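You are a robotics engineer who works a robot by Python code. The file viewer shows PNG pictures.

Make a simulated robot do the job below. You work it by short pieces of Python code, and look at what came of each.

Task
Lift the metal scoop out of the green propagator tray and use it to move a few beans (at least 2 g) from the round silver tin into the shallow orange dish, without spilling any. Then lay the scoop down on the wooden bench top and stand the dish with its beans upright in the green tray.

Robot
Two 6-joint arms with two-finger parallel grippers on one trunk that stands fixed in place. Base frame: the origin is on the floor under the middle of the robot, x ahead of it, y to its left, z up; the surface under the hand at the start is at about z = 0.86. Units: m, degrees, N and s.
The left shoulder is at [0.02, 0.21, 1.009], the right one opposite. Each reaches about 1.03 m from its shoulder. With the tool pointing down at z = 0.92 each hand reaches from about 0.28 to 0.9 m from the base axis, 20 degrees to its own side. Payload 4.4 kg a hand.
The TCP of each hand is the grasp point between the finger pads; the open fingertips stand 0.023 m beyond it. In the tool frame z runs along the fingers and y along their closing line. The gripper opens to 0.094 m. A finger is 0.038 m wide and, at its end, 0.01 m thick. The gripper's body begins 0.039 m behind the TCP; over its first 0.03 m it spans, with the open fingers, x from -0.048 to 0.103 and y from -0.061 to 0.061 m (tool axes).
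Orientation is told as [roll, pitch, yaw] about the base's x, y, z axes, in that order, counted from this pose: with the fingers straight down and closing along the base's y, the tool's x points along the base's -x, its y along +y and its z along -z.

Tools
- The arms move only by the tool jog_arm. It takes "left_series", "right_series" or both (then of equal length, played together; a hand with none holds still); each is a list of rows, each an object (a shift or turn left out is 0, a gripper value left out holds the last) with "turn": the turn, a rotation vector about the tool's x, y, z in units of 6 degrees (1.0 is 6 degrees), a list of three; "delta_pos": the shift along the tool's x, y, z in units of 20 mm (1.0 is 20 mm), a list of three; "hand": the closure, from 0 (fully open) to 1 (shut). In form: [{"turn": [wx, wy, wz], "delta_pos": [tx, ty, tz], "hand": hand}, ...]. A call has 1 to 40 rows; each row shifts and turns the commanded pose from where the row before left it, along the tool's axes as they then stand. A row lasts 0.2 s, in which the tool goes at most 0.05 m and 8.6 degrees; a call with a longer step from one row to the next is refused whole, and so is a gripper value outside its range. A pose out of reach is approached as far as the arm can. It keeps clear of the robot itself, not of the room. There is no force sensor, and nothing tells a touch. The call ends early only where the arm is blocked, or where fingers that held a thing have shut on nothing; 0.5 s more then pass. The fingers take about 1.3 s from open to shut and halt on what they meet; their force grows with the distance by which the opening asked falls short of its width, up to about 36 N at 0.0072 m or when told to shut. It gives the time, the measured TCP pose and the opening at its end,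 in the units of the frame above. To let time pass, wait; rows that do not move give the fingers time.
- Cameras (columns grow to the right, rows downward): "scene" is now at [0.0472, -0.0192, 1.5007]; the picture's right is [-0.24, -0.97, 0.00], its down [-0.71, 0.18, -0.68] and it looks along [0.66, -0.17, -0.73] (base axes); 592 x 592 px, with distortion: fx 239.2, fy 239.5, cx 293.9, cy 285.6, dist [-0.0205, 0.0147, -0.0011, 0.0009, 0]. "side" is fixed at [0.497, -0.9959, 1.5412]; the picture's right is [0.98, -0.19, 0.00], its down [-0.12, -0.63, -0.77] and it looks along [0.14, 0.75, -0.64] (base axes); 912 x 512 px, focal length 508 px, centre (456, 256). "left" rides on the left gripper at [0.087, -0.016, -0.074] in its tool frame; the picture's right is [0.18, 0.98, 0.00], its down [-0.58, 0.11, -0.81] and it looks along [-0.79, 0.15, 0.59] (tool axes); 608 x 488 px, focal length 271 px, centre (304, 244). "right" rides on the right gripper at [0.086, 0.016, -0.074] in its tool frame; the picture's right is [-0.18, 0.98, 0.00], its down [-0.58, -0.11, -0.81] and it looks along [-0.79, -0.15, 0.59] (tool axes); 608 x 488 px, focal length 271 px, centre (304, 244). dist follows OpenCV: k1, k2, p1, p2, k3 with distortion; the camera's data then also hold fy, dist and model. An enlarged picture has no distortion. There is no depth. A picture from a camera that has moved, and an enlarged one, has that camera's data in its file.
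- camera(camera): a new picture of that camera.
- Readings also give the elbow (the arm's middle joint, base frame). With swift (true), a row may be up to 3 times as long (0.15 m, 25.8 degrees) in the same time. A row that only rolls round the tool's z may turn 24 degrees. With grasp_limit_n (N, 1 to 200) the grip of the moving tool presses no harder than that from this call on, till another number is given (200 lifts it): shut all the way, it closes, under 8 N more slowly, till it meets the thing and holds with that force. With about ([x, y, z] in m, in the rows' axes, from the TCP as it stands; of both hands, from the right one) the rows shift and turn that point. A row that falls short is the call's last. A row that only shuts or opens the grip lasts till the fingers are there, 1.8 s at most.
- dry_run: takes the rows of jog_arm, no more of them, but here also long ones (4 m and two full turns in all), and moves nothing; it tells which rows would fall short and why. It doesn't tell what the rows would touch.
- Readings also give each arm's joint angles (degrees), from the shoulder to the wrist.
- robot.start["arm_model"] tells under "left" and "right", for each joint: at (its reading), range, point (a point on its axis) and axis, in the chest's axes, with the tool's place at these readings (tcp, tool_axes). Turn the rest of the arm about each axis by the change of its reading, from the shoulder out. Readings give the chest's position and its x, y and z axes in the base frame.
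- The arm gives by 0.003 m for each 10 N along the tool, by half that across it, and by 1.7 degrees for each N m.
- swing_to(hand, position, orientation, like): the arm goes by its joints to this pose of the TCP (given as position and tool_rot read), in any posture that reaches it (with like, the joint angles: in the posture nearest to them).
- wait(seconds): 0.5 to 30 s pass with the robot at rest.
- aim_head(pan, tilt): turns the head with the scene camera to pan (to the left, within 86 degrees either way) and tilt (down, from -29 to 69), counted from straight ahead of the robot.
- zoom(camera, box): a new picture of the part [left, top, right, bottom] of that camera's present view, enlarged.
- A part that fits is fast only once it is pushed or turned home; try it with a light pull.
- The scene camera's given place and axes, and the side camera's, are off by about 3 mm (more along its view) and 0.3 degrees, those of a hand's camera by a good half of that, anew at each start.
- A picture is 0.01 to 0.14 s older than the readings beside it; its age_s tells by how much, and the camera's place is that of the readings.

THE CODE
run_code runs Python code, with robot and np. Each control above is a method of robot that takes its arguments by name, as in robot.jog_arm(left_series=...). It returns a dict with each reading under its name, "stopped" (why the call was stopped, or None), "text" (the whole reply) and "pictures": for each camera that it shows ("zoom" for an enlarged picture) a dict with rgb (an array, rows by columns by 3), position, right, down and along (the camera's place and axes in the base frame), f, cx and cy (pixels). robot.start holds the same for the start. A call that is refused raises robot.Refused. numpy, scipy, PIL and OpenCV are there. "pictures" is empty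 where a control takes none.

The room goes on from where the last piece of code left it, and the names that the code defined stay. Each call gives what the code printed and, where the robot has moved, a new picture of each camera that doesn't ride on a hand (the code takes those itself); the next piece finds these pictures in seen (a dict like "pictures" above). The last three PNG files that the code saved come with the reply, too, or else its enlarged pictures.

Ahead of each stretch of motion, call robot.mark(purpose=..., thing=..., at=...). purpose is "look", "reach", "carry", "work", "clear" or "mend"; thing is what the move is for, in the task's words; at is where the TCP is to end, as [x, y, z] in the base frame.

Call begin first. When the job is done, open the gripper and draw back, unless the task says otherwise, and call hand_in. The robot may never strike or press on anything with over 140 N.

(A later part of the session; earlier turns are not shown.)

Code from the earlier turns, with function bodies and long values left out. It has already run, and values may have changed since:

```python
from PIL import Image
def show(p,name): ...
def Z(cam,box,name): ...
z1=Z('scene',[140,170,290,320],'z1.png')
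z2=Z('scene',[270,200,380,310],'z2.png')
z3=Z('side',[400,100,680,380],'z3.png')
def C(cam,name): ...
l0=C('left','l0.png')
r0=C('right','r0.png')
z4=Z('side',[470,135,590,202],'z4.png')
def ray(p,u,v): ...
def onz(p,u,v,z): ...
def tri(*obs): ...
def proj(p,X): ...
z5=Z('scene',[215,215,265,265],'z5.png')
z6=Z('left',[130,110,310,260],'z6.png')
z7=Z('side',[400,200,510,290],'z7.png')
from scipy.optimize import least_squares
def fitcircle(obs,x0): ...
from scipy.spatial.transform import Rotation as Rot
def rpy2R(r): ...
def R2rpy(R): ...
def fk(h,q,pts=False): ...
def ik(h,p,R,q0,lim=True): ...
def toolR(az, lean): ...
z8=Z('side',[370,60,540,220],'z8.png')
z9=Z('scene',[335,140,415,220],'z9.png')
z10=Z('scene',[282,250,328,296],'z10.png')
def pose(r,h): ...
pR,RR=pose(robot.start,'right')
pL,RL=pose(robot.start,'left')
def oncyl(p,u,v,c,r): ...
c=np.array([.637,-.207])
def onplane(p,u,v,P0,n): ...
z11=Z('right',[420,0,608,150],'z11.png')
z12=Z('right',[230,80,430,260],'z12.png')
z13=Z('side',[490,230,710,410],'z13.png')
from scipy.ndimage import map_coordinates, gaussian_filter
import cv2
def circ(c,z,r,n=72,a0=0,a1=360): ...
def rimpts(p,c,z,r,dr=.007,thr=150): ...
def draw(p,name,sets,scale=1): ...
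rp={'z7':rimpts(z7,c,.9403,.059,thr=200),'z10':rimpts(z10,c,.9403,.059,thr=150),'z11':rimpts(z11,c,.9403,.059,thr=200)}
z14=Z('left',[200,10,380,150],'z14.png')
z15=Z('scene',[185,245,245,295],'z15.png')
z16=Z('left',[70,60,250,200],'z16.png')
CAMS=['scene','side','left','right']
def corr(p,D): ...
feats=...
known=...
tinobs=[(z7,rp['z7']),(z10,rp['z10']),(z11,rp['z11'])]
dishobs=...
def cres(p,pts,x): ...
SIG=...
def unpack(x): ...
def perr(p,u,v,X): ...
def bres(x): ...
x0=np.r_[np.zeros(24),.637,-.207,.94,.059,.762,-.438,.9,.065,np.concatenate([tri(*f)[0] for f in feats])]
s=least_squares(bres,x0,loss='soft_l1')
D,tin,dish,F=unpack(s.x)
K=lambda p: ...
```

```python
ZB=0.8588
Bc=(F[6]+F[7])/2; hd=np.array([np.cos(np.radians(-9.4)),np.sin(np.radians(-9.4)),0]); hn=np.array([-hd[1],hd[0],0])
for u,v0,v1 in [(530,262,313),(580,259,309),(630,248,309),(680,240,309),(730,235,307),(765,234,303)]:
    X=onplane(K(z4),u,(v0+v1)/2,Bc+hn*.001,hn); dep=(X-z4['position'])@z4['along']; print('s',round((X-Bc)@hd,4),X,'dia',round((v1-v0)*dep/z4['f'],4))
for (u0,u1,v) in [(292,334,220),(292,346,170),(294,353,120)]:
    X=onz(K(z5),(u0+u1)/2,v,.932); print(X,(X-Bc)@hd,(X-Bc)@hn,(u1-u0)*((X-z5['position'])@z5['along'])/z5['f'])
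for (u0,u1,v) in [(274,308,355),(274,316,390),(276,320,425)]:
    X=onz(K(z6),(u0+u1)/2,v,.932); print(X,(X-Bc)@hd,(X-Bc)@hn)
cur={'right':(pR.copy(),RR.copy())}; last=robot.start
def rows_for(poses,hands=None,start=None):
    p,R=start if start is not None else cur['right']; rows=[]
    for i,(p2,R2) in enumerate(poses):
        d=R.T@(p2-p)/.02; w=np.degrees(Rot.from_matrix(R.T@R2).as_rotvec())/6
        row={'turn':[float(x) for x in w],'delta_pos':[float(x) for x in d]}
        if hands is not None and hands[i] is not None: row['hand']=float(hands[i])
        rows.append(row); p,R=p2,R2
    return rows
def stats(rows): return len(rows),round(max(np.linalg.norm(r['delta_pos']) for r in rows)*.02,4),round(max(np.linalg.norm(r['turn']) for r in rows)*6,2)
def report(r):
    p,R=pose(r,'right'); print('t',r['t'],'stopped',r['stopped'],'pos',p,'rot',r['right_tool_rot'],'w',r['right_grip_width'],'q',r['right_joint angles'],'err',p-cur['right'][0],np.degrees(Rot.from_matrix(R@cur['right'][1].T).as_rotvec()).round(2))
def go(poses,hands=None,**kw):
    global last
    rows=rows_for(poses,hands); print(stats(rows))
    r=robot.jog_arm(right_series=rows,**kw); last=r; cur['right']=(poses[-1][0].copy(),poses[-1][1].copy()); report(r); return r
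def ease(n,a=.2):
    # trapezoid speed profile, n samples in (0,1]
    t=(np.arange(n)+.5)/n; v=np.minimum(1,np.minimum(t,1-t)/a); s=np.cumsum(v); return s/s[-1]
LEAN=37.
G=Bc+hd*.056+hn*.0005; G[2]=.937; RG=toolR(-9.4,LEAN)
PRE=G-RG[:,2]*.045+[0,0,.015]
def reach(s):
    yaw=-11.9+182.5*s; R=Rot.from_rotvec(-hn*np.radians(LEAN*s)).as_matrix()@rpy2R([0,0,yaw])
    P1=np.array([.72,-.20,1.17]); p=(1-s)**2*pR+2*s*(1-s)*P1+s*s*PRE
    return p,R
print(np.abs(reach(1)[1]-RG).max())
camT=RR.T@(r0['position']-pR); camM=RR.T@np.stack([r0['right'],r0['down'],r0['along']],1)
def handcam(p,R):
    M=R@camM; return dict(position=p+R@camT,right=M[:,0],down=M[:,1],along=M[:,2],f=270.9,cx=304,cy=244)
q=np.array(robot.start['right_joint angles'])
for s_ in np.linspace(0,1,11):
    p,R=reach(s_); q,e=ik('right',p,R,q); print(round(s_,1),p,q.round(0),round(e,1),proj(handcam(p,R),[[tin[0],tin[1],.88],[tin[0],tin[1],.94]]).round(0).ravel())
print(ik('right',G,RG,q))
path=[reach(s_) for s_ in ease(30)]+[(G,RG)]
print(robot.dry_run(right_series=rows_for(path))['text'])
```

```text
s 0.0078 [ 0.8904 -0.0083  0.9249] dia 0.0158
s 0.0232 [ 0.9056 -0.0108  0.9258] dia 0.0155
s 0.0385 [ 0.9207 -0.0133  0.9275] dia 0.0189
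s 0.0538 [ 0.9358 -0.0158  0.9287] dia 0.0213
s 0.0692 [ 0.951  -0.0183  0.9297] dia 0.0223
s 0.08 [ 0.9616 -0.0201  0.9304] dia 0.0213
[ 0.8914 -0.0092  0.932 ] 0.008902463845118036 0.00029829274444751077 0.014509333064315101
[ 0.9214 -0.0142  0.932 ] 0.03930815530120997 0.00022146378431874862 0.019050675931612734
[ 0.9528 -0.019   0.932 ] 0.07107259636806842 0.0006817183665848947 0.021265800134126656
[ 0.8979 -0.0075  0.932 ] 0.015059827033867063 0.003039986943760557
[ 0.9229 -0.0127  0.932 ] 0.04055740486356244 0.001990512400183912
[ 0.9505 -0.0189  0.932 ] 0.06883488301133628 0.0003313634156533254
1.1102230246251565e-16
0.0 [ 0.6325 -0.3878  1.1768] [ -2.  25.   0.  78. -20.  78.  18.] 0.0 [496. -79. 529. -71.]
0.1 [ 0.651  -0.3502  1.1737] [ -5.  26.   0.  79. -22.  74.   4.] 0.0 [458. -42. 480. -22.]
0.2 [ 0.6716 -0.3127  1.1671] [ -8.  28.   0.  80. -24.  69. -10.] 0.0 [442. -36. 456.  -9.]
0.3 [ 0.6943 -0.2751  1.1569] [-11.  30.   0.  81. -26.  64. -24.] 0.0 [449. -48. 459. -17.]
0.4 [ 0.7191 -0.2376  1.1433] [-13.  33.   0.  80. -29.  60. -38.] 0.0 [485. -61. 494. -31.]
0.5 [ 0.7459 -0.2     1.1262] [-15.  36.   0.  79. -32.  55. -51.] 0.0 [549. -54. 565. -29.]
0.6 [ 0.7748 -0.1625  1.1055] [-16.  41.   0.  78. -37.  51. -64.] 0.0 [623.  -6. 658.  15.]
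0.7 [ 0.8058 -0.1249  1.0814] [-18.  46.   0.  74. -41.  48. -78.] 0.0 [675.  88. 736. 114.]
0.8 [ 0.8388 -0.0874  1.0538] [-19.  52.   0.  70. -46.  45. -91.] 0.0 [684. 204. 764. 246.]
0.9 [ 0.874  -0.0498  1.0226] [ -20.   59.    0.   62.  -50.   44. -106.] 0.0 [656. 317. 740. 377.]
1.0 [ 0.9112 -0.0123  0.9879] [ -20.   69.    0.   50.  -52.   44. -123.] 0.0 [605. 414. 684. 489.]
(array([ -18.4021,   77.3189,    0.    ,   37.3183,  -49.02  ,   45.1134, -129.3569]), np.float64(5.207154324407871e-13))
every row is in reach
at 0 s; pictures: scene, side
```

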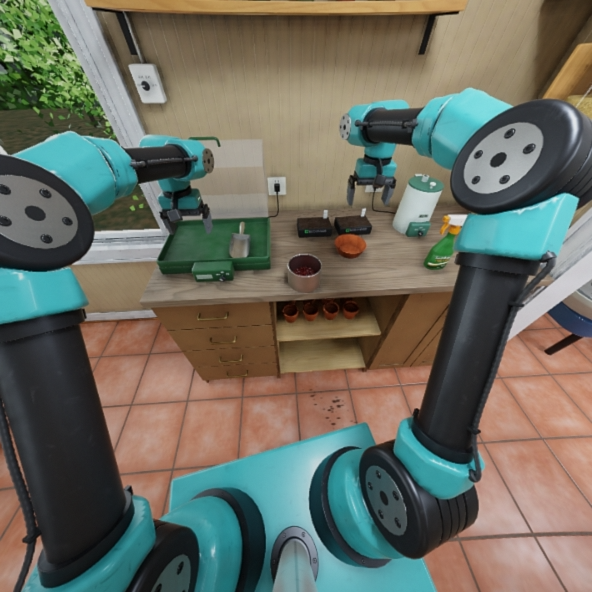

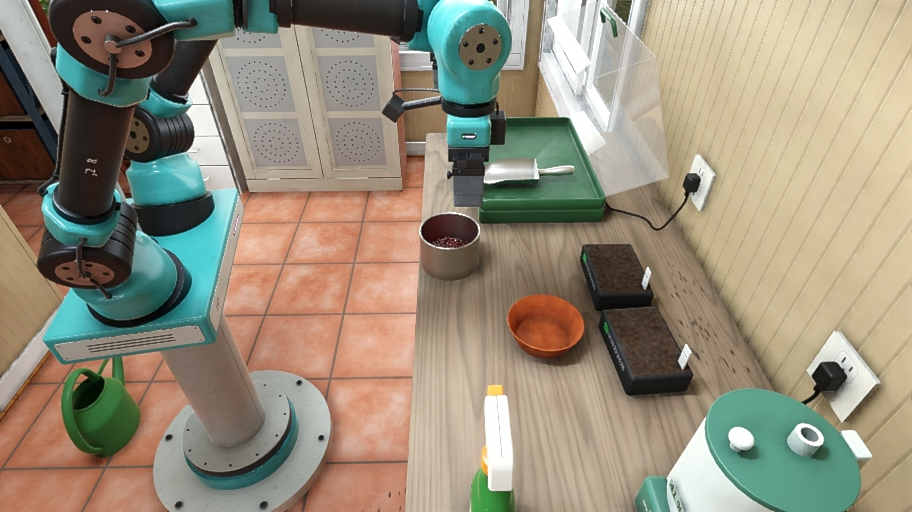

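```python
LEAN=36.
G=Bc+hd*.053+hn*.0005; G[2]=.9365; RG=toolR(-9.4,LEAN)
PRE=G-RG[:,2]*.04+[0,0,.012]
def ss(t): t=np.clip(t,0,1); return t*t*(3-2*t)
def reach(s):
    yaw=-11.9+182.5*s; R=Rot.from_rotvec(-hn*np.radians(LEAN*ss((s-.3)/.7))).as_matrix()@rpy2R([0,0,yaw])
    u=s**1.3; P1=np.array([.69,-.22,1.17]); p=(1-u)**2*pR+2*u*(1-u)*P1+u*u*PRE
    return p,R
for s_ in [.35,.4,.45,.5]:
    p,R=reach(s_); print(s_,p,proj(handcam(p,R),[[tin[0],tin[1],.88],[tin[0],tin[1],.94],[.77,.01,.91]]).round(0).ravel())
robot.mark(purpose='reach',thing='metal scoop',at=[float(x) for x in G])
S1=.42
r=go([reach(s_*S1) for s_ in ease(11,.15)])
r1=C('right','r1.png'); r1['cam']='right'
```

```text
0.35 [ 0.6726 -0.2995  1.1614] [387.  56. 397.  79. 398. 216.]
0.4 [ 0.6826 -0.2821  1.1558] [386.  49. 395.  74. 374. 218.]
0.45 [ 0.6938 -0.264   1.1491] [395.  41. 403.  66. 355. 218.]
0.5 [ 0.7063 -0.2449  1.1412] [414.  34. 421.  60. 340. 216.]
(11, np.float64(0.0176), np.float64(8.17))
t 2.6 stopped None pos [ 0.6869 -0.2769  1.1533] rot [-2.7, -0.7, 64.8] w 0.0938 q [-10.1, 32.2, 0.0, 75.6, -21.6, 74.2, -48.9] err [-0.     -0.0019  0.    ] [-0.06  0.03  0.03]
r1.png (488, 608, 3) {'position': array([ 0.6319, -0.3462,  1.2271]), 'right': array([-0.8094,  0.5854, -0.0455]), 'down': array([0.307 , 0.4879, 0.8172]), 'along': array([ 0.5006,  0.6474, -0.5747]), 'f': 270.9, 'cx': 304.0, 'cy': 244.0, 'age_s': 0.037}
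at 3 s; pictures: scene, side, r1.png
```

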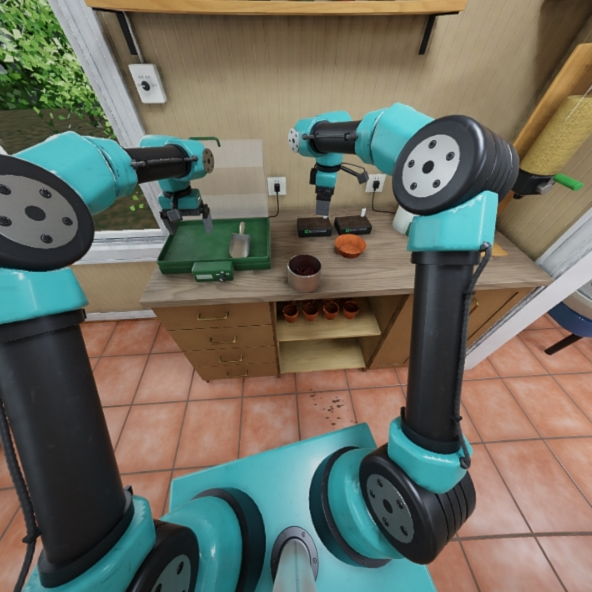

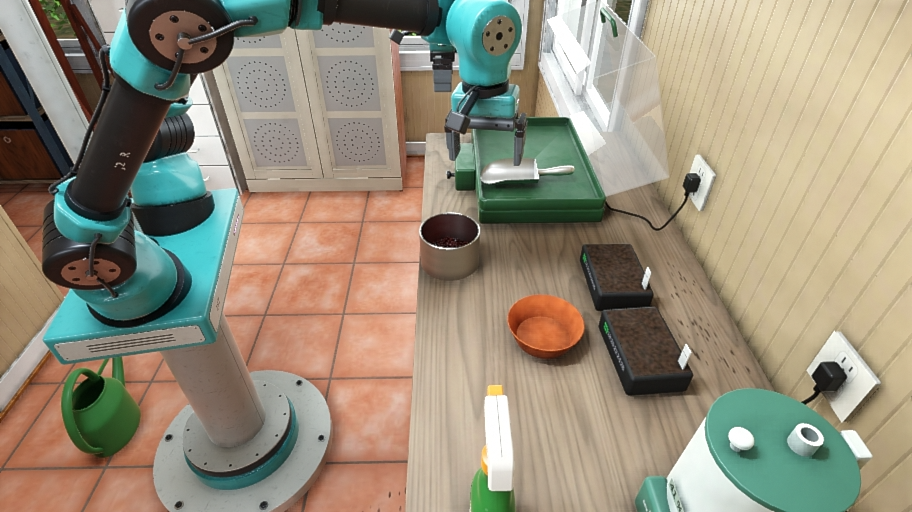

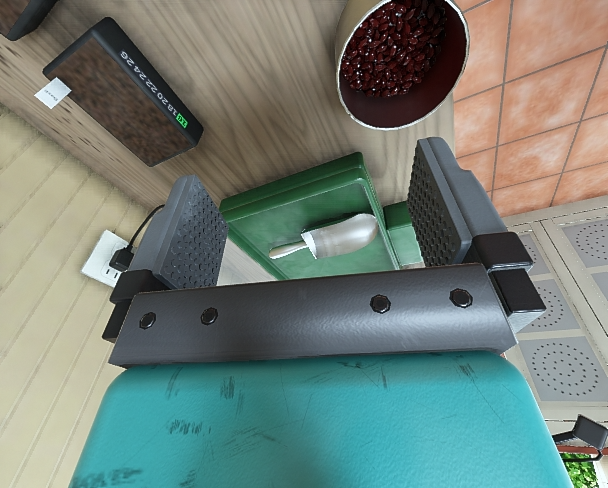

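```python
def Z(cam,box,name):
    r=robot.zoom(camera=cam,box=[int(b) for b in box]); p=r['pictures']['zoom']; show(p,name); p['cam']=cam; return p
def C(cam,name):
    r=robot.camera(camera=cam); p=r['pictures'][cam]; show(p,name); p['cam']=cam; return p
y1=Z('right',[315,0,485,136],'y1.png'); y2=Z('right',[262,185,392,289],'y2.png'); y3=Z('side',[470,140,585,205],'y3.png')
print(robot.camera(camera='right')['text'])
```

```text
taken
at 3 s; pictures: y1.png, y2.png, y3.png
```

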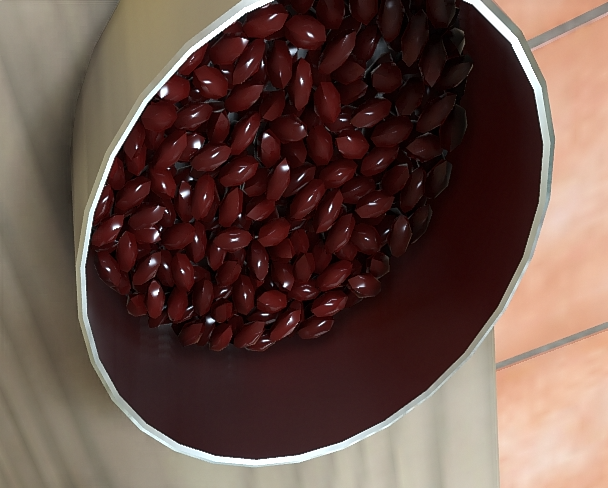

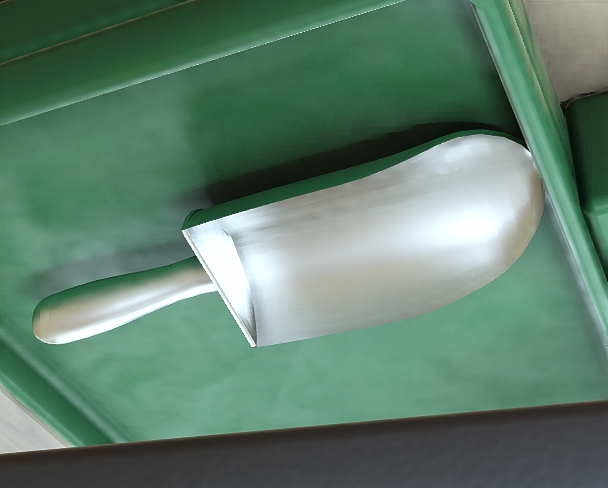

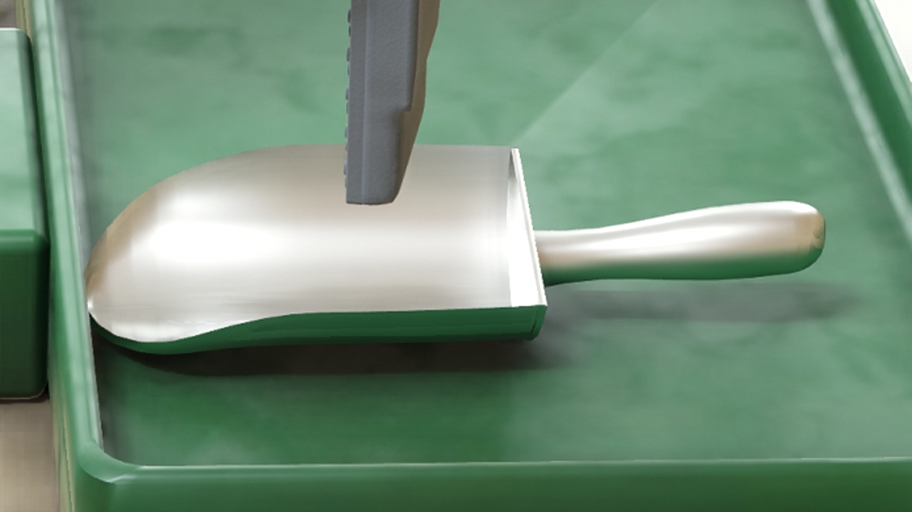

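```python
from scipy.interpolate import CubicSpline, PchipInterpolator
lipobs=[(y3,[(510,149),(440,145),(320,145),(280,146),(240,153),(200,165),(160,182),(130,204),(105,232),(90,262),(86,290),(92,315),(110,332),(135,341),(165,341),(200,334),(240,323),(280,315),(320,312),(420,310),(540,306)]),
(y2,[(185,229),(250,210),(320,191),(360,179),(400,162),(430,148),(460,137),(485,134),(510,139),(530,152),(541,175),(544,200),(539,225),(520,256),(495,278),(460,298),(420,314),(370,326),(310,337),(256,346)]),
(z6,[(355,280),(354,200),(353,150),(348,115),(335,85),(318,62),(303,47),(192,34),(172,52),(158,74),(153,90)]),
(z5,[(190,280),(178,330),(171,380),(169,420),(175,455),(192,484),(213,505),(413,300),(409,360),(403,420),(396,458),(383,483),(368,499)])]
print(tri((K(z5),205,213),(K(z4),495,182),(K(z6),356,358),(K(y2),253,347)),tri((K(z5),414,236),(K(z4),524,335),(K(y2),182,230)))
# scoop frame: origin mid of the back plate's top edge, x to the tip, z up
def Sframe(x): return x[:3],Rot.from_euler('xyz',x[3:6],degrees=True).as_matrix()
cp0=np.array([[0,.035,0],[.035,.035,0],[.07,.035,0],[.095,.034,-.006],[.115,.029,-.016],[.128,.017,-.026],[.133,0,-.03]])
def lipcurve(cp,n=400):
    cp=cp.copy(); cp[-1,1]=0; cp[0,0]=0; cp[0,2]=0
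    P=np.r_[cp,(cp[:-1]*[1,-1,1])[::-1]]; P0=np.r_[cp0,(cp0[:-1]*[1,-1,1])[::-1]]
    t=np.r_[0,np.cumsum(np.linalg.norm(np.diff(P0,axis=0),axis=1))]
    return CubicSpline(t,P)(np.linspace(0,t[-1],n))
def cdist(p,pts,W):
    U=proj(p,W); pts=np.array(pts,float); d=np.linalg.norm(pts[:,None]-U[None],axis=2); i=np.clip(d.argmin(1),1,len(U)-2)
    T=U[i+1]-U[i-1]; T/=np.linalg.norm(T,axis=1)[:,None]; e=pts-U[i]
    return (e[:,0]*T[:,1]-e[:,1]*T[:,0])*((W[i]-p['position'])@p['along'])/p['f']
def lres(x):
    o,R=Sframe(x); cp=x[6:].reshape(-1,3); L=lipcurve(cp); W=o+L@R.T; r=[((cp-cp0)/.006).ravel()]
    for p,pts in lipobs: r.append(cdist(K(p),pts,W)/.0007)
    for p,u,v in [(z5,205,213),(z4,495,182),(z6,356,358),(y2,253,347)]: r.append(perr(K(p),u,v,W[-1])/.0007)
    for p,u,v in [(z5,414,236),(z4,524,335),(y2,182,230)]: r.append(perr(K(p),u,v,W[0])/.0007)
    r.append([(cp[2,2])/.0001]); return np.concatenate(r)
s=least_squares(lres,np.r_[Bc,-11,0,170.6,cp0.ravel()],x_scale=np.r_[[.001]*3,[1]*3,[.001]*21])
xs=s.x; print(xs[:6]); CP=xs[6:].reshape(-1,3); print(CP, np.sqrt(np.mean(s.fun**2)))
So,SR=Sframe(xs); LIP=lipcurve(CP,121); W=So+LIP@SR.T; print('tip',W[60],'lowest',W[W[:,2].argmin()],'back bottom',SR.T@(F[14]-So))
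draw(y3,'a.png',[proj(K(y3),W)]); draw(y2,'b.png',[proj(K(y2),W)])
draw(y1,'c.png',[proj(K(y1),circ(tin,tin[2],tin[3])),proj(K(y1),circ(tin,.862,.0575)),proj(K(y1),circ(tin,.876,.0575))])
```

```text
(array([0.8879, 0.026 , 0.9427]), [0.00033773947423607813, 0.0004532470279010574, 0.00040628937168655046, 0.0011855697936226047]) (array([ 0.8761, -0.0421,  0.9295]), [0.0005781706149162227, 0.0006870722421509587, 0.0011775922108696014])
[  0.8821  -0.008    0.936  -10.5367   0.1858 170.0873]
[[-0.      0.0352 -0.    ]
 [ 0.0341  0.0366  0.0002]
 [ 0.0712  0.0372 -0.    ]
 [ 0.0931  0.0369 -0.0054]
 [ 0.1148  0.0316 -0.0152]
 [ 0.1284  0.015  -0.0225]
 [ 0.1307  0.     -0.0261]] 0.5751166485828443
tip [0.7542 0.0192 0.91  ] lowest [0.7535 0.015  0.9096] back bottom [ 0.0008  0.0001 -0.0305]
at 3 s; pictures: a.png, b.png, c.png
```

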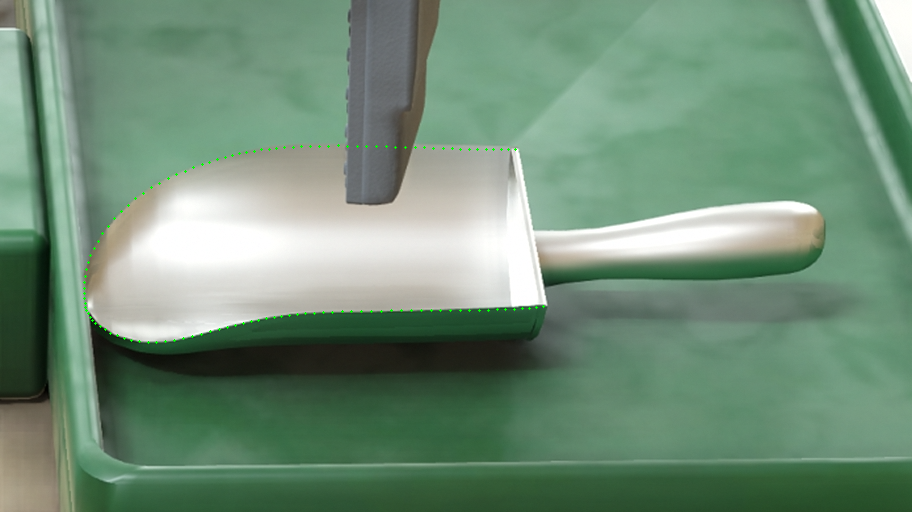

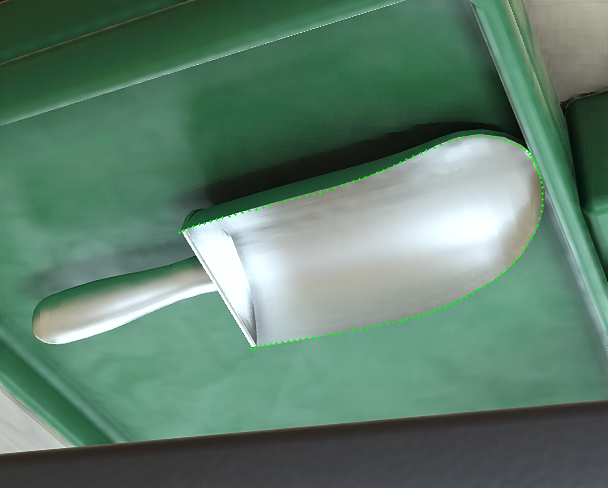

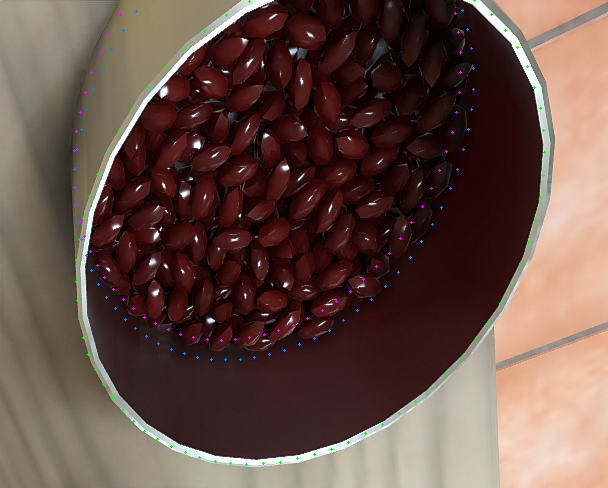

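```python
sv=S1+(1-S1)*ease(17,.15)
r=go([reach(s_) for s_ in sv],hands=list(np.linspace(.03,.45,17)))
r2=C('right','r2.png')
y4=Z('side',[480,110,630,195],'y4.png')
p,R=pose(r,'right')
HAX=np.array([[0.8904,-0.0085,0.9249],[0.9207,-0.0135,0.9275],[0.9358,-0.016,0.9287],[0.951,-0.0186,0.9297],[0.9692,-0.022,0.931]])
draw(r2,'r2.png',[proj(K(r2),HAX),proj(K(r2),W)],2)
print((HAX-p)@R)
```

```text
(17, np.float64(0.0344), np.float64(7.9))
t 6.4 stopped None pos [ 0.9099 -0.0118  0.9812] rot [-0.1, 36.1, 170.5] w 0.0516 q [-20.2, 69.1, 0.0, 49.7, -51.4, 44.2, -124.1] err [-0.0018  0.0005  0.0003] [ 0.06 -0.11 -0.04]
[[-0.0492  0.      0.0338]
 [-0.0228 -0.      0.0498]
 [-0.0097 -0.      0.0579]
 [ 0.0033  0.      0.0662]
 [ 0.019   0.0004  0.076 ]]
at 6 s; pictures: scene, side, y4.png, r2.png
```

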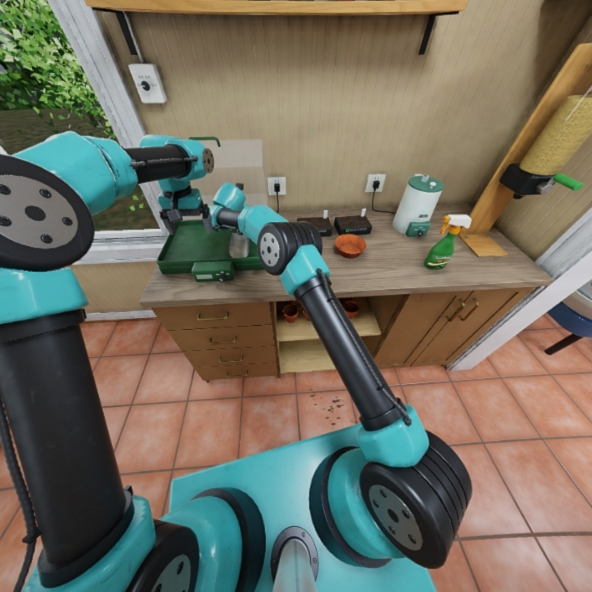

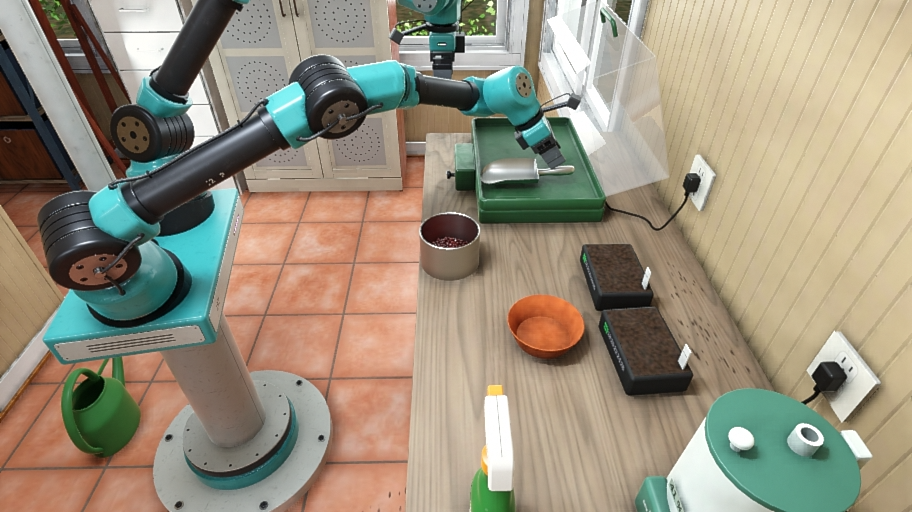

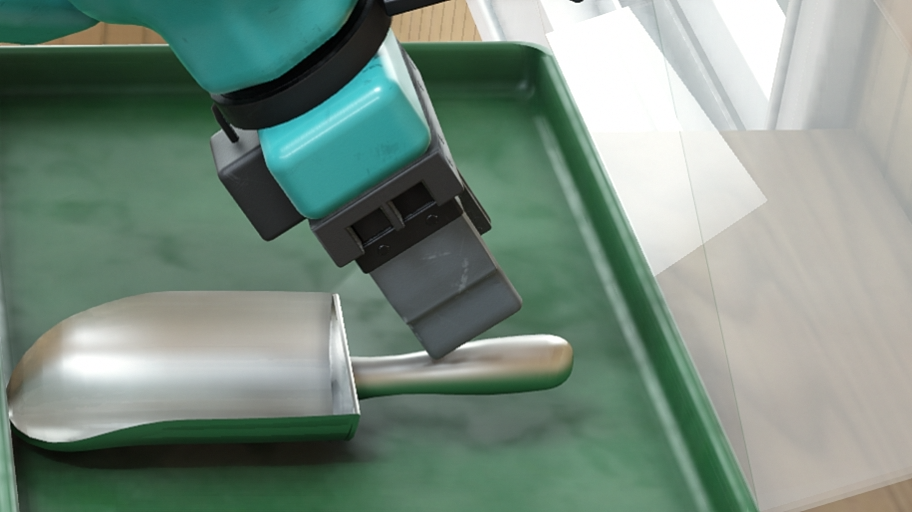

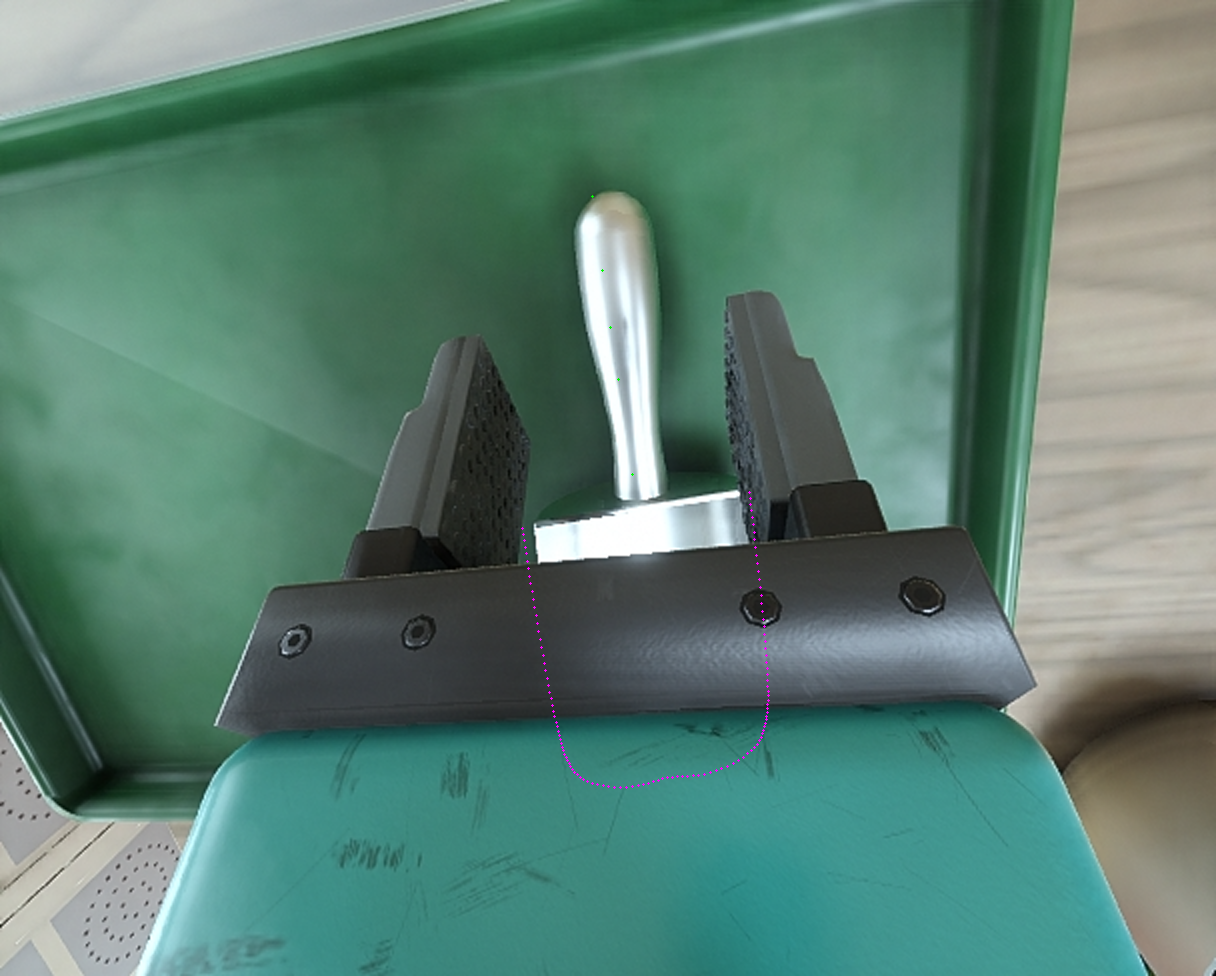

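```python
w2=r['right_grip_width']/2
for uv,x in [((479/2,337/2),.019),((727/2,296/2),.019),((294/2,641/2),.025),((922/2,596/2),.025),((418/2,632/2),.025),((761/2,607/2),.025)]:
    print(R.T@(onplane(K(r2),*uv,p+R[:,0]*x,R[:,0])-p))
for uv,z in [((615/2,230/2),.9305),((619/2,270/2),.9297),((626/2,327/2),.9287),((632/2,380/2),.9275),((640/2,474/2),.925)]:
    X=onz(K(r2),*uv,z); print(X,R.T@(X-p))
print('cam in tool',R.T@(r2['position']-p))
y5=Z('left',[140,130,310,290],'y5.png')
def box(p,R,x,y,z,n=8):
    P=[]
    for a in (0,1):
        for b in (0,1):
            for t in np.linspace(0,1,n):
                P+= [[x[0]+(x[1]-x[0])*t,y[a],z[b]],[x[a],y[0]+(y[1]-y[0])*t,z[b]],[x[a],y[b],z[0]+(z[1]-z[0])*t]]
    return p+np.array(P)@R.T
fing=np.r_[box(p,R,(-.019,.019),(w2,w2+.01),(-.02,.023)),box(p,R,(-.019,.019),(-w2-.01,-w2),(-.02,.023))]
draw(y5,'y5.png',[proj(K(y5),fing),proj(K(y5),W)],2); draw(y4,'y4.png',[proj(K(y4),fing)])
```

```text
[ 0.019  -0.0237  0.0229]
[0.019  0.0292 0.0235]
[ 0.025  -0.0377 -0.0459]
[ 0.025   0.0423 -0.0461]
[ 0.025  -0.0196 -0.046 ]
[ 0.025   0.0243 -0.046 ]
[ 0.9595 -0.0252  0.9305] [0.0114 0.0052 0.0711]
[ 0.9496 -0.0231  0.9297] [0.0028 0.0048 0.0658]
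[ 0.9344 -0.0204  0.9287] [-0.0103  0.0045  0.0575]
[ 0.9193 -0.0174  0.9275] [-0.0234  0.0041  0.0494]
[ 0.8899 -0.0108  0.925 ] [-0.0492  0.0024  0.0337]
cam in tool [ 0.0879  0.0178 -0.0752]
at 6 s; pictures: y5.png, y4.png
```

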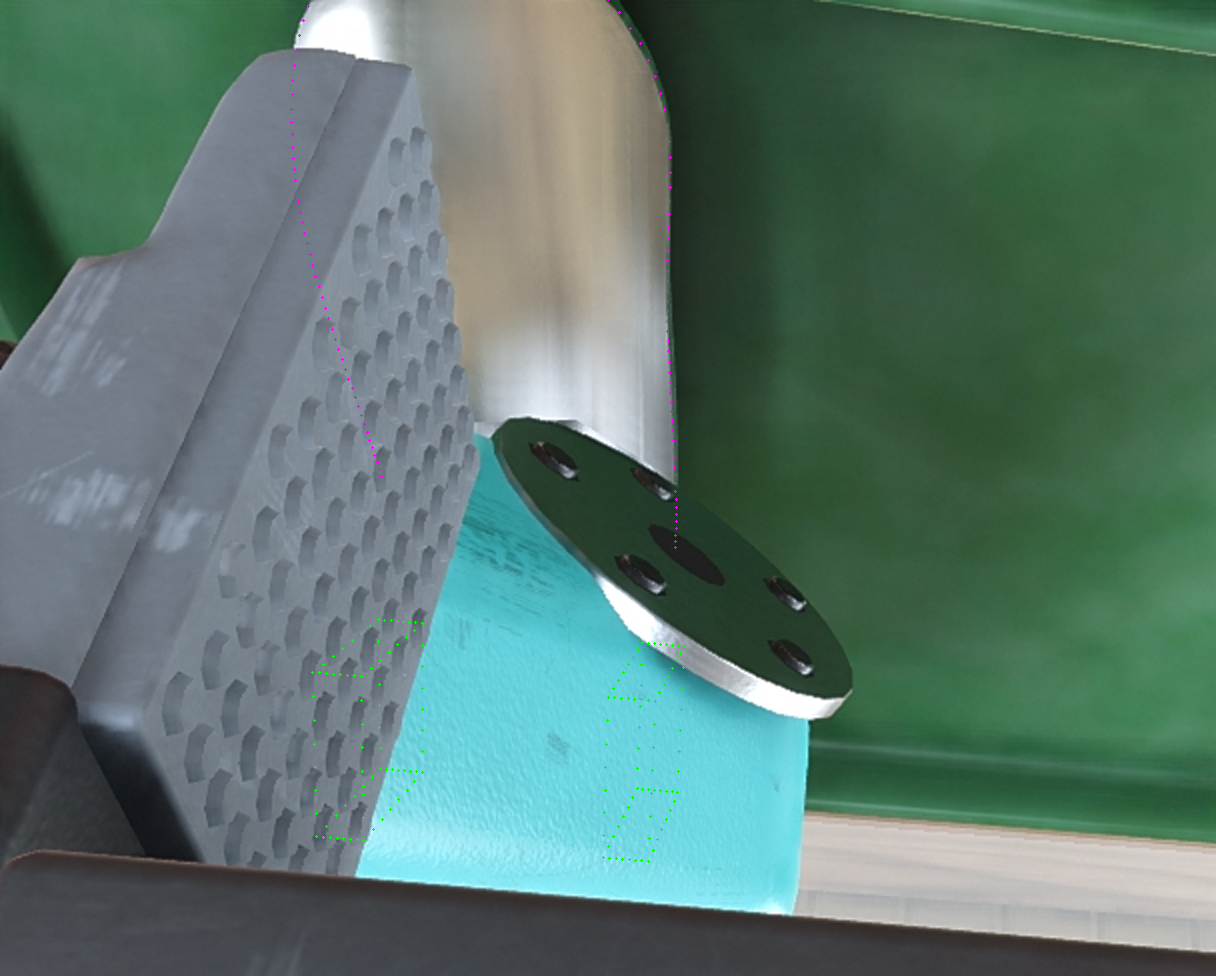

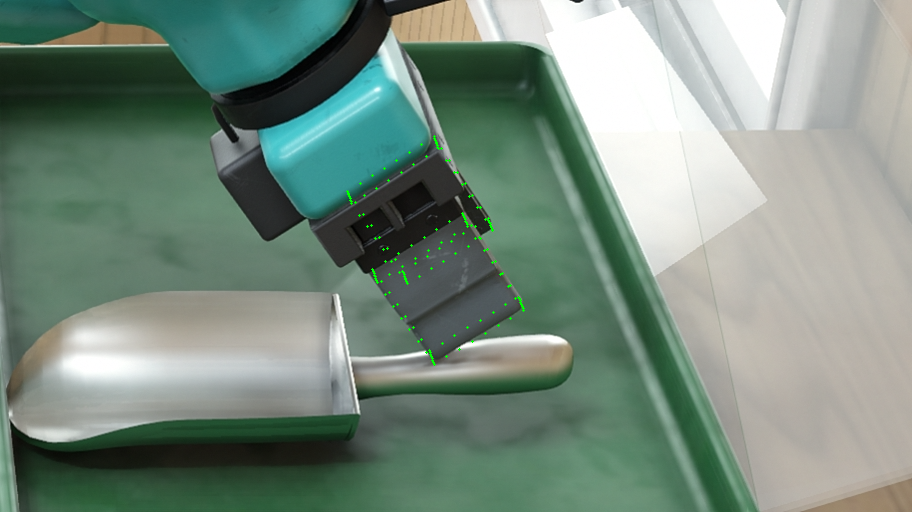

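```python
print(camT,[ (lambda P:P[1].T@(im['position']-P[0]))(reach(s_)) for im,s_ in [(r1,S1),(r2,1)]])
G=G+RG[:,1]*.002+hd*.001; RG0=RG; RG=toolR(-10.6,LEAN)
def lerp(A,B,t): return A[0]+(B[0]-A[0])*t, Rot.from_rotvec(Rot.from_matrix(B[1]@A[1].T).as_rotvec()*t).as_matrix()@A[1]
A=cur['right']; path=[lerp(A,(G,RG),t) for t in ease(6,.35)]
r=go(path+[(G,RG)]*2,hands=[None]*7+[1.0])
r3=C('right','r3.png'); y6=Z('side',[470,120,600,193],'y6.png'); draw(y6,'y6.png',[proj(K(y6),W[::2])])
print(RG.T@(r3['position']-G))
```

```text
[ 0.0869  0.0149 -0.0775] [array([ 0.0869,  0.0159, -0.0758]), array([ 0.0864,  0.0177, -0.0767])]
(8, np.float64(0.013), np.float64(0.31))
t 9.0 stopped None pos [ 0.9343 -0.0178  0.9378] rot [-0.2, 36.0, 169.5] w 0.0216 q [-18.5, 76.8, 0.0, 38.2, -48.8, 45.9, -128.2] err [-0.0013  0.0005  0.0013] [ 0.16 -0.03  0.22]
[ 0.0867  0.0171 -0.0779]
at 9 s; pictures: scene, side, r3.png, y6.png
```

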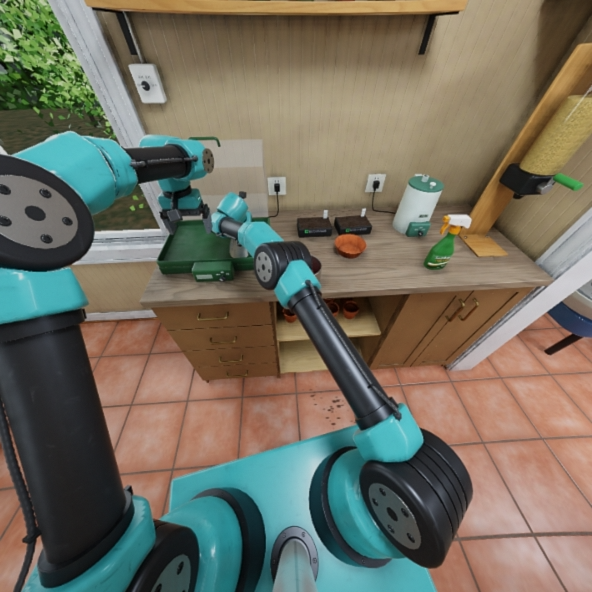

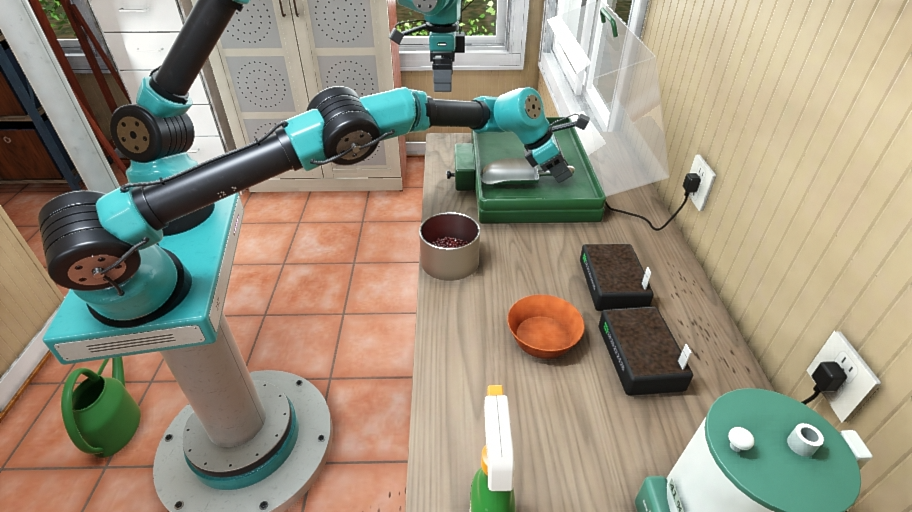

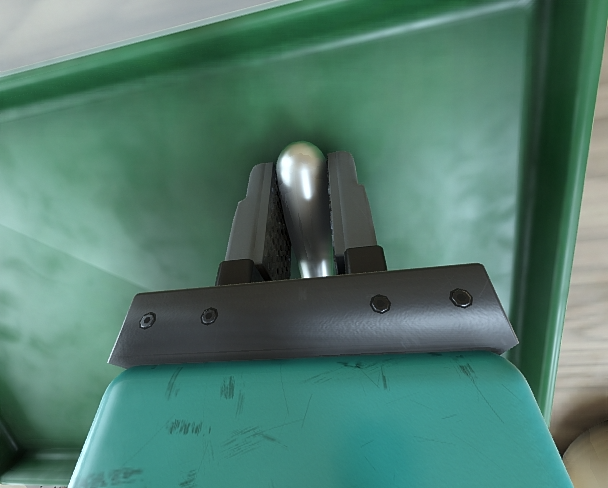

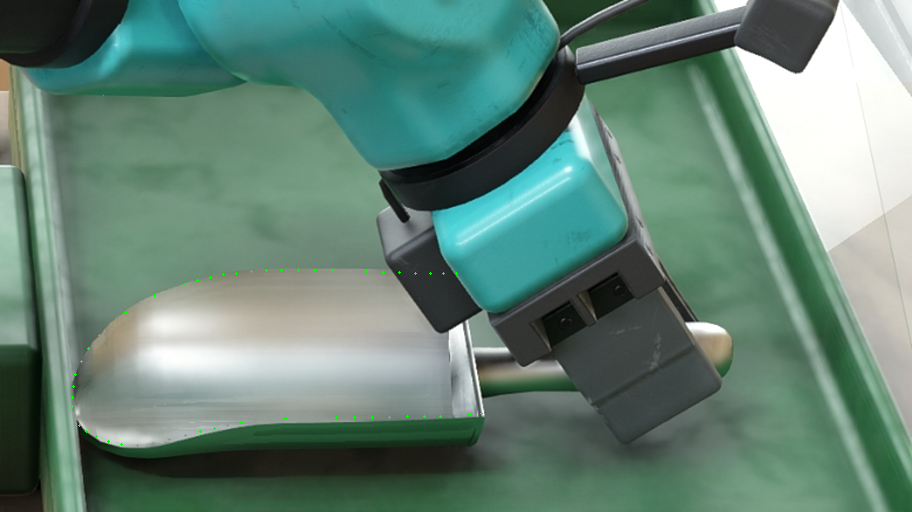

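```python
TS=[RG.T@(So-G),RG.T@SR]; TS0=[TS[0].copy(),TS[1].copy()]
TIP=LIP[60].copy()
hull=[LIP]
for a,b,c_ in LIP[:60]:
    cb=np.interp(a,[0,.10,.118,.1307],[-.0325,-.0325,-.0305,-.0265]); t=np.linspace(-1,1,21)
    hull.append(np.stack([np.full(21,a),b*np.sin(t*1.3)/np.sin(1.3),cb+(c_-cb)*(1-np.cos(t*1.3))/(1-np.cos(1.3))],1))
HULL=np.concatenate(hull)
def spose(tip,psi,th,roll=0):
    Rs=Rot.from_euler('xyz',[roll,th,psi],degrees=True).as_matrix(); return np.array(tip)-Rs@TIP,Rs
def tool_of(S):
    R=S[1]@TS[1].T; return S[0]-R@TS[0],R
def scoop_of(P): return P[0]+P[1]@TS[0],P[1]@TS[1]
RI=.0573; ZT=tin[2]; ZF=ZB+.003
def clear(S,psi):
    X=S[0]+HULL@S[1].T; d=X[:,:2]-tin[:2]; rr=np.hypot(*d.T); f=d@[np.cos(np.radians(psi)),np.sin(np.radians(psi))]
    dz=X[:,2]-ZT; c=np.where(dz<0,RI-rr,np.hypot(dz,np.clip(np.abs(rr-.0587)-.0014,0,None)))
    return (c[f<0].min() if (f<0).any() else 1),(c[f>=0].min() if (f>=0).any() else 1),X[:,2].min()-ZF
def tipat(u,z,psi): return np.array([tin[0]+u*np.cos(np.radians(psi)),tin[1]+u*np.sin(np.radians(psi)),z])
PSI=-98.
for u in [-.03,-.02,-.01,0,.01,.02,.03,.04,.05,.055]:
    th=[t for t in range(20,85) if clear(spose(tipat(u,ZF+.001,PSI),PSI,t),PSI)[0]>.003][0]
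    print(u,th,np.array(clear(spose(tipat(u,ZF+.001,PSI),PSI,th),PSI)))
for h_ in [.005,.01,.02,.03,.04,.05,.06]:
    th=[t for t in range(0,85) if clear(spose(tipat(.055,ZF+h_,PSI),PSI,t),PSI)[0]>.003][0]
    print(h_,th,np.array(clear(spose(tipat(.055,ZF+h_,PSI),PSI,th),PSI)))
for psi in [-90,-100,-110]:
    q=np.array([-10,40,0,80,-70,80,-60.])
    for u,z,th in [(0,.96,-12),(.055,ZF,38),(-.01,ZF,62),(-.01,.96,62)]:
        P=tool_of(spose(tipat(u,z,psi),psi,th)); q,e=ik('right',*P,q); J=fk('right',q,True)[2]; print(psi,th,P[0],q.round(0),round(e,1),'wrist',J[5],'elbow',J[3])
sc0=dict(robot.start['pictures']['scene']); sc0['cam']='scene'; sd0=dict(robot.start['pictures']['side']); sd0['cam']='side'
print('spray nozzle',tri((K(sc0),444,219),(K(sd0),495,388)),'base',onz(K(sc0),434,264,ZB))
print('edge',onz(K(sd0),406,510,ZB),onz(K(sd0),416,290,ZB),onz(K(sd0),426,135,ZB))
```

```text
-0.03 77 [0.0032 1.     0.0009]
-0.02 71 [0.0043 1.     0.0009]
-0.01 65 [0.0045 1.     0.0008]
0 59 [0.0038 0.0222 0.0008]
0.01 54 [0.0036 0.0201 0.0008]
0.02 50 [0.0044 0.0184 0.0007]
0.03 46 [0.0039 0.0148 0.0007]
0.04 43 [0.0047 0.0093 0.0007]
0.05 40 [0.0046 0.0024 0.0007]
0.055 37 [ 0.004  -0.0011  0.0007]
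0.005 37 [ 0.0045 -0.0011  0.0047]
0.01 35 [ 0.0035 -0.0007  0.0097]
0.02 31 [0.0031 0.     0.0197]
0.03 27 [0.0032 0.0006 0.0296]
0.04 23 [0.0038 0.001  0.0396]
0.05 18 [0.003  0.0014 0.0496]
0.06 14 [0.0048 0.0016 0.0588]
-90 -12 [ 0.6395 -0.0194  0.9475] [  -6.   42.    0.  104. -164.  -25. -103.] 12.5 wrist [ 0.6088 -0.1012  1.1005] elbow [ 0.3595 -0.2847  1.3234]
-90 38 [ 0.6395 -0.1314  0.9967] [   9.   39.    0.  113. -107.  -59. -158.] 0.0 wrist [ 0.6121 -0.2998  1.0441] elbow [ 0.3406 -0.3733  1.3093]
-90 62 [ 0.6395 -0.1325  1.0378] [   9.   41.    0.  113.  -95.  -80. -162.] 0.0 wrist [ 0.6121 -0.3056  1.0126] elbow [ 0.3552 -0.3712  1.2942]
-90 62 [ 0.6395 -0.1325  1.136 ] [   6.   33.    0.  112.  -94.  -79. -152.] 0.0 wrist [ 0.6121 -0.3056  1.1108] elbow [ 0.3091 -0.3635  1.3443]
-100 -12 [ 0.6719 -0.0223  0.9475] [  -6.   43.    0.  101. -164.  -22.  -95.] 18.0 wrist [ 0.6276 -0.103   1.0977] elbow [ 0.3692 -0.2827  1.3131]
-100 38 [ 0.6524 -0.1327  0.9967] [   7.   37.    0.  116.  -93.  -53. -164.] 0.0 wrist [ 0.5962 -0.2937  1.0441] elbow [ 0.3346 -0.3647  1.32  ]
-100 62 [ 0.6522 -0.1338  1.0378] [   7.   40.    0.  117.  -83.  -75. -167.] 0.0 wrist [ 0.5952 -0.2994  1.0125] elbow [ 0.3497 -0.3635  1.3046]
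-100 62 [ 0.6522 -0.1338  1.136 ] [   4.   32.    0.  115.  -83.  -73. -157.] 0.0 wrist [ 0.5952 -0.2994  1.1108] elbow [ 0.3003 -0.3573  1.3544]
-110 -12 [ 0.7033 -0.0309  0.9475] [ -16.   43.    0.  109.  -70.    8. -172.] 34.0 wrist [ 0.6183 -0.0831  1.0903] elbow [ 0.356  -0.226   1.3355]
-110 38 [ 0.665  -0.1362  0.9967] [   4.   36.    0.  119.  -78.  -49. -171.] 0.0 wrist [ 0.5817 -0.2851  1.0441] elbow [ 0.3302 -0.3529  1.3299]
-110 62 [ 0.6646 -0.1372  1.0378] [   5.   39.    0.  119.  -72.  -72. -172.] 3.6 wrist [ 0.5819 -0.2919  1.0142] elbow [ 0.3457 -0.3539  1.3138]
-110 62 [ 0.6646 -0.1372  1.136 ] [   2.   31.    0.  118.  -71.  -68. -164.] 0.0 wrist [ 0.5797 -0.2905  1.1107] elbow [ 0.2932 -0.3487  1.3635]
spray nozzle (array([ 0.6042, -0.6725,  1.0709]), [0.00018484332043783685, 0.0001848433204381009]) base [ 0.6021 -0.7372  0.8588]
edge [ 0.4907 -0.6892  0.8588] [ 0.5583 -0.2791  0.8588] [0.6735 0.3658 0.8588]
at 9 s; pictures: none, as the robot has not moved
```

```python
qg=np.array(last['right_joint angles'])
for seq in [[170,150,130,110,90,80,70,60,45,30,15,0,-15,-30,-45,-60,-75,-90,-100],[185,200,215,230]]:
  ql=qg.copy()
  for psi in seq:
    out=[]; P=tool_of(spose(tipat(0,.96,psi),psi,-12)); ql,e=ik('right',*P,ql,lim=False); q=ql.copy(); out.append(q[4:].round(0))
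    for u,z,th in [(.055,.92,12),(.055,ZF,38),(-.005,ZF,62),(-.005,.96,62)]:
        P=tool_of(spose(tipat(u,z,psi),psi,th)); q,e=ik('right',*P,q,lim=False); out.append(q[4:].round(0))
    print(psi,*out)
```

```text
170 [ -56.   42. -130.] [-119.   37.  -69.] [-155.   62.  -36.] [-168.   86.  -28.] [-163.   76.  -32.]
150 [ -58.   49. -113.] [-105.   49.  -66.] [-132.   74.  -38.] [-146.   96.  -31.] [-142.   89.  -38.]
130 [-58.  55. -96.] [-91.  61. -60.] [-112.   84.  -38.] [-124.  106.  -32.] [-123.  101.  -41.]
110 [-56.  60. -80.] [-78.  72. -53.] [-92.  94. -36.] [-104.  114.  -32.] [-106.  113.  -42.]
90 [-51.  64. -62.] [-65.  82. -44.] [-74. 103. -32.] [-85. 123. -30.] [-89. 125. -40.]
80 [-47.  66. -54.] [-58.  86. -39.] [-66. 108. -30.] [-76. 128. -28.] [-81. 131. -38.]
70 [-43.  67. -45.] [-50.  90. -33.] [-57. 112. -26.] [-66. 133. -25.] [-71. 137. -35.]
60 [-39.  67. -37.] [-43.  92. -27.] [-48. 116. -22.] [-55. 137. -21.] [-61. 143. -30.]
45 [-31.  66. -24.] [-32.  95. -17.] [-34. 122. -14.] [-38. 143. -11.] [-42. 151. -18.]
30 [-23.  65. -11.] [-20.  97.  -7.] [-20. 125.  -3.] [-17. 148.   3.] [-16. 157.   2.]
15 [-14.  62.   2.] [-9. 96.  4.] [ -5. 126.   9.] [  6. 150.  21.] [ 16. 160.  30.]
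0 [-6. 57. 15.] [ 1. 93. 14.] [  9. 124.  20.] [ 27. 146.  37.] [ 41. 154.  52.]
-15 [ 1. 53. 27.] [10. 88. 24.] [ 21. 118.  30.] [ 41. 138.  47.] [ 52. 144.  60.]
-30 [ 6. 48. 40.] [19. 81. 33.] [ 31. 109.  38.] [ 50. 127.  51.] [ 59. 131.  62.]
-45 [10. 42. 53.] [26. 73. 42.] [40. 99. 42.] [ 58. 116.  51.] [ 64. 119.  62.]
-60 [11. 37. 68.] [32. 63. 49.] [48. 87. 45.] [ 65. 104.  50.] [ 69. 105.  59.]
-75 [ 8. 33. 84.] [37. 53. 57.] [56. 75. 46.] [73. 92. 46.] [75. 93. 56.]
-90 [  2.  29. 104.] [42. 42. 64.] [66. 63. 44.] [82. 81. 40.] [83. 80. 50.]
-100 [ -5.  27. 118.] [44. 34. 69.] [73. 55. 42.] [90. 75. 35.] [89. 72. 45.]
185 [ -53.   37. -144.] [-133.   26.  -68.] [-173.   52.  -31.] [-185.   77.  -23.] [-181.   66.  -24.]
200 [ -48.   32. -158.] [-153.   15.  -60.] [-196.   43.  -21.] [-202.   70.  -14.] [-200.   59.  -12.]
215 [ -41.   28. -175.] [  25.   -2. -241.] [ -18.  -43. -200.] [ -25.  -71. -194.] [ -23.  -60. -191.]
230 [ -30.   25. -196.] [ -47.   -9. -181.] [ -44.  -44. -187.] [ -45.  -71. -186.] [ -44.  -62. -178.]
at 9 s; pictures: none, as the robot has not moved
```

```python
PSI=118.
ABOVE=tool_of(spose(tipat(0,.965,PSI),PSI,57))
robot.mark(purpose='carry',thing='metal scoop',at=[float(x) for x in ABOVE[0]])
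path=[]
for t in ease(7,.35):
    path.append((G+hd*(.002*min(1,t*8)-.015*ss((t-.55)/.9)*2)+[0,0,.075*t],RG))
print(robot.dry_run(right_series=rows_for(path))['text'])
r=go(path)
def lipW(P=None):
    S=scoop_of(P or cur['right']); return S[0]+LIP@S[1].T
def autozoom(cam,X,name,pad=1.25,minw=40):
    base=C(cam,'/tmp/_b.png'); U=proj(K(base),X); c0=(U.min(0)+U.max(0))/2; H,Wd=base['rgb'].shape[:2]
    w=max((U.max(0)-U.min(0))[0]*pad,(U.max(0)-U.min(0))[1]*pad*Wd/H,minw); h=w*H/Wd
    return Z(cam,[max(0,c0[0]-w/2),max(0,c0[1]-h/2),min(Wd,c0[0]+w/2),min(H,c0[1]+h/2)],name)
y7=autozoom('side',np.r_[lipW(),[cur['right'][0]]],'y7.png',1.5); draw(y7,'y7.png',[proj(K(y7),lipW()[::2])])
r4=C('right','r4.png')
```

```text
every row is in reach
(7, np.float64(0.0174), np.float64(0.0))
t 10.8 stopped None pos [ 0.9212 -0.0167  1.0121] rot [-0.1, 36.0, 169.6] w 0.0216 q [-20.7, 71.3, 0.0, 39.3, -46.3, 50.4, -130.8] err [-0.0015 -0.0005  0.0006] [ 0.08 -0.01  0.26]
at 11 s; pictures: scene, side, _b.png, y7.png, r4.png
```

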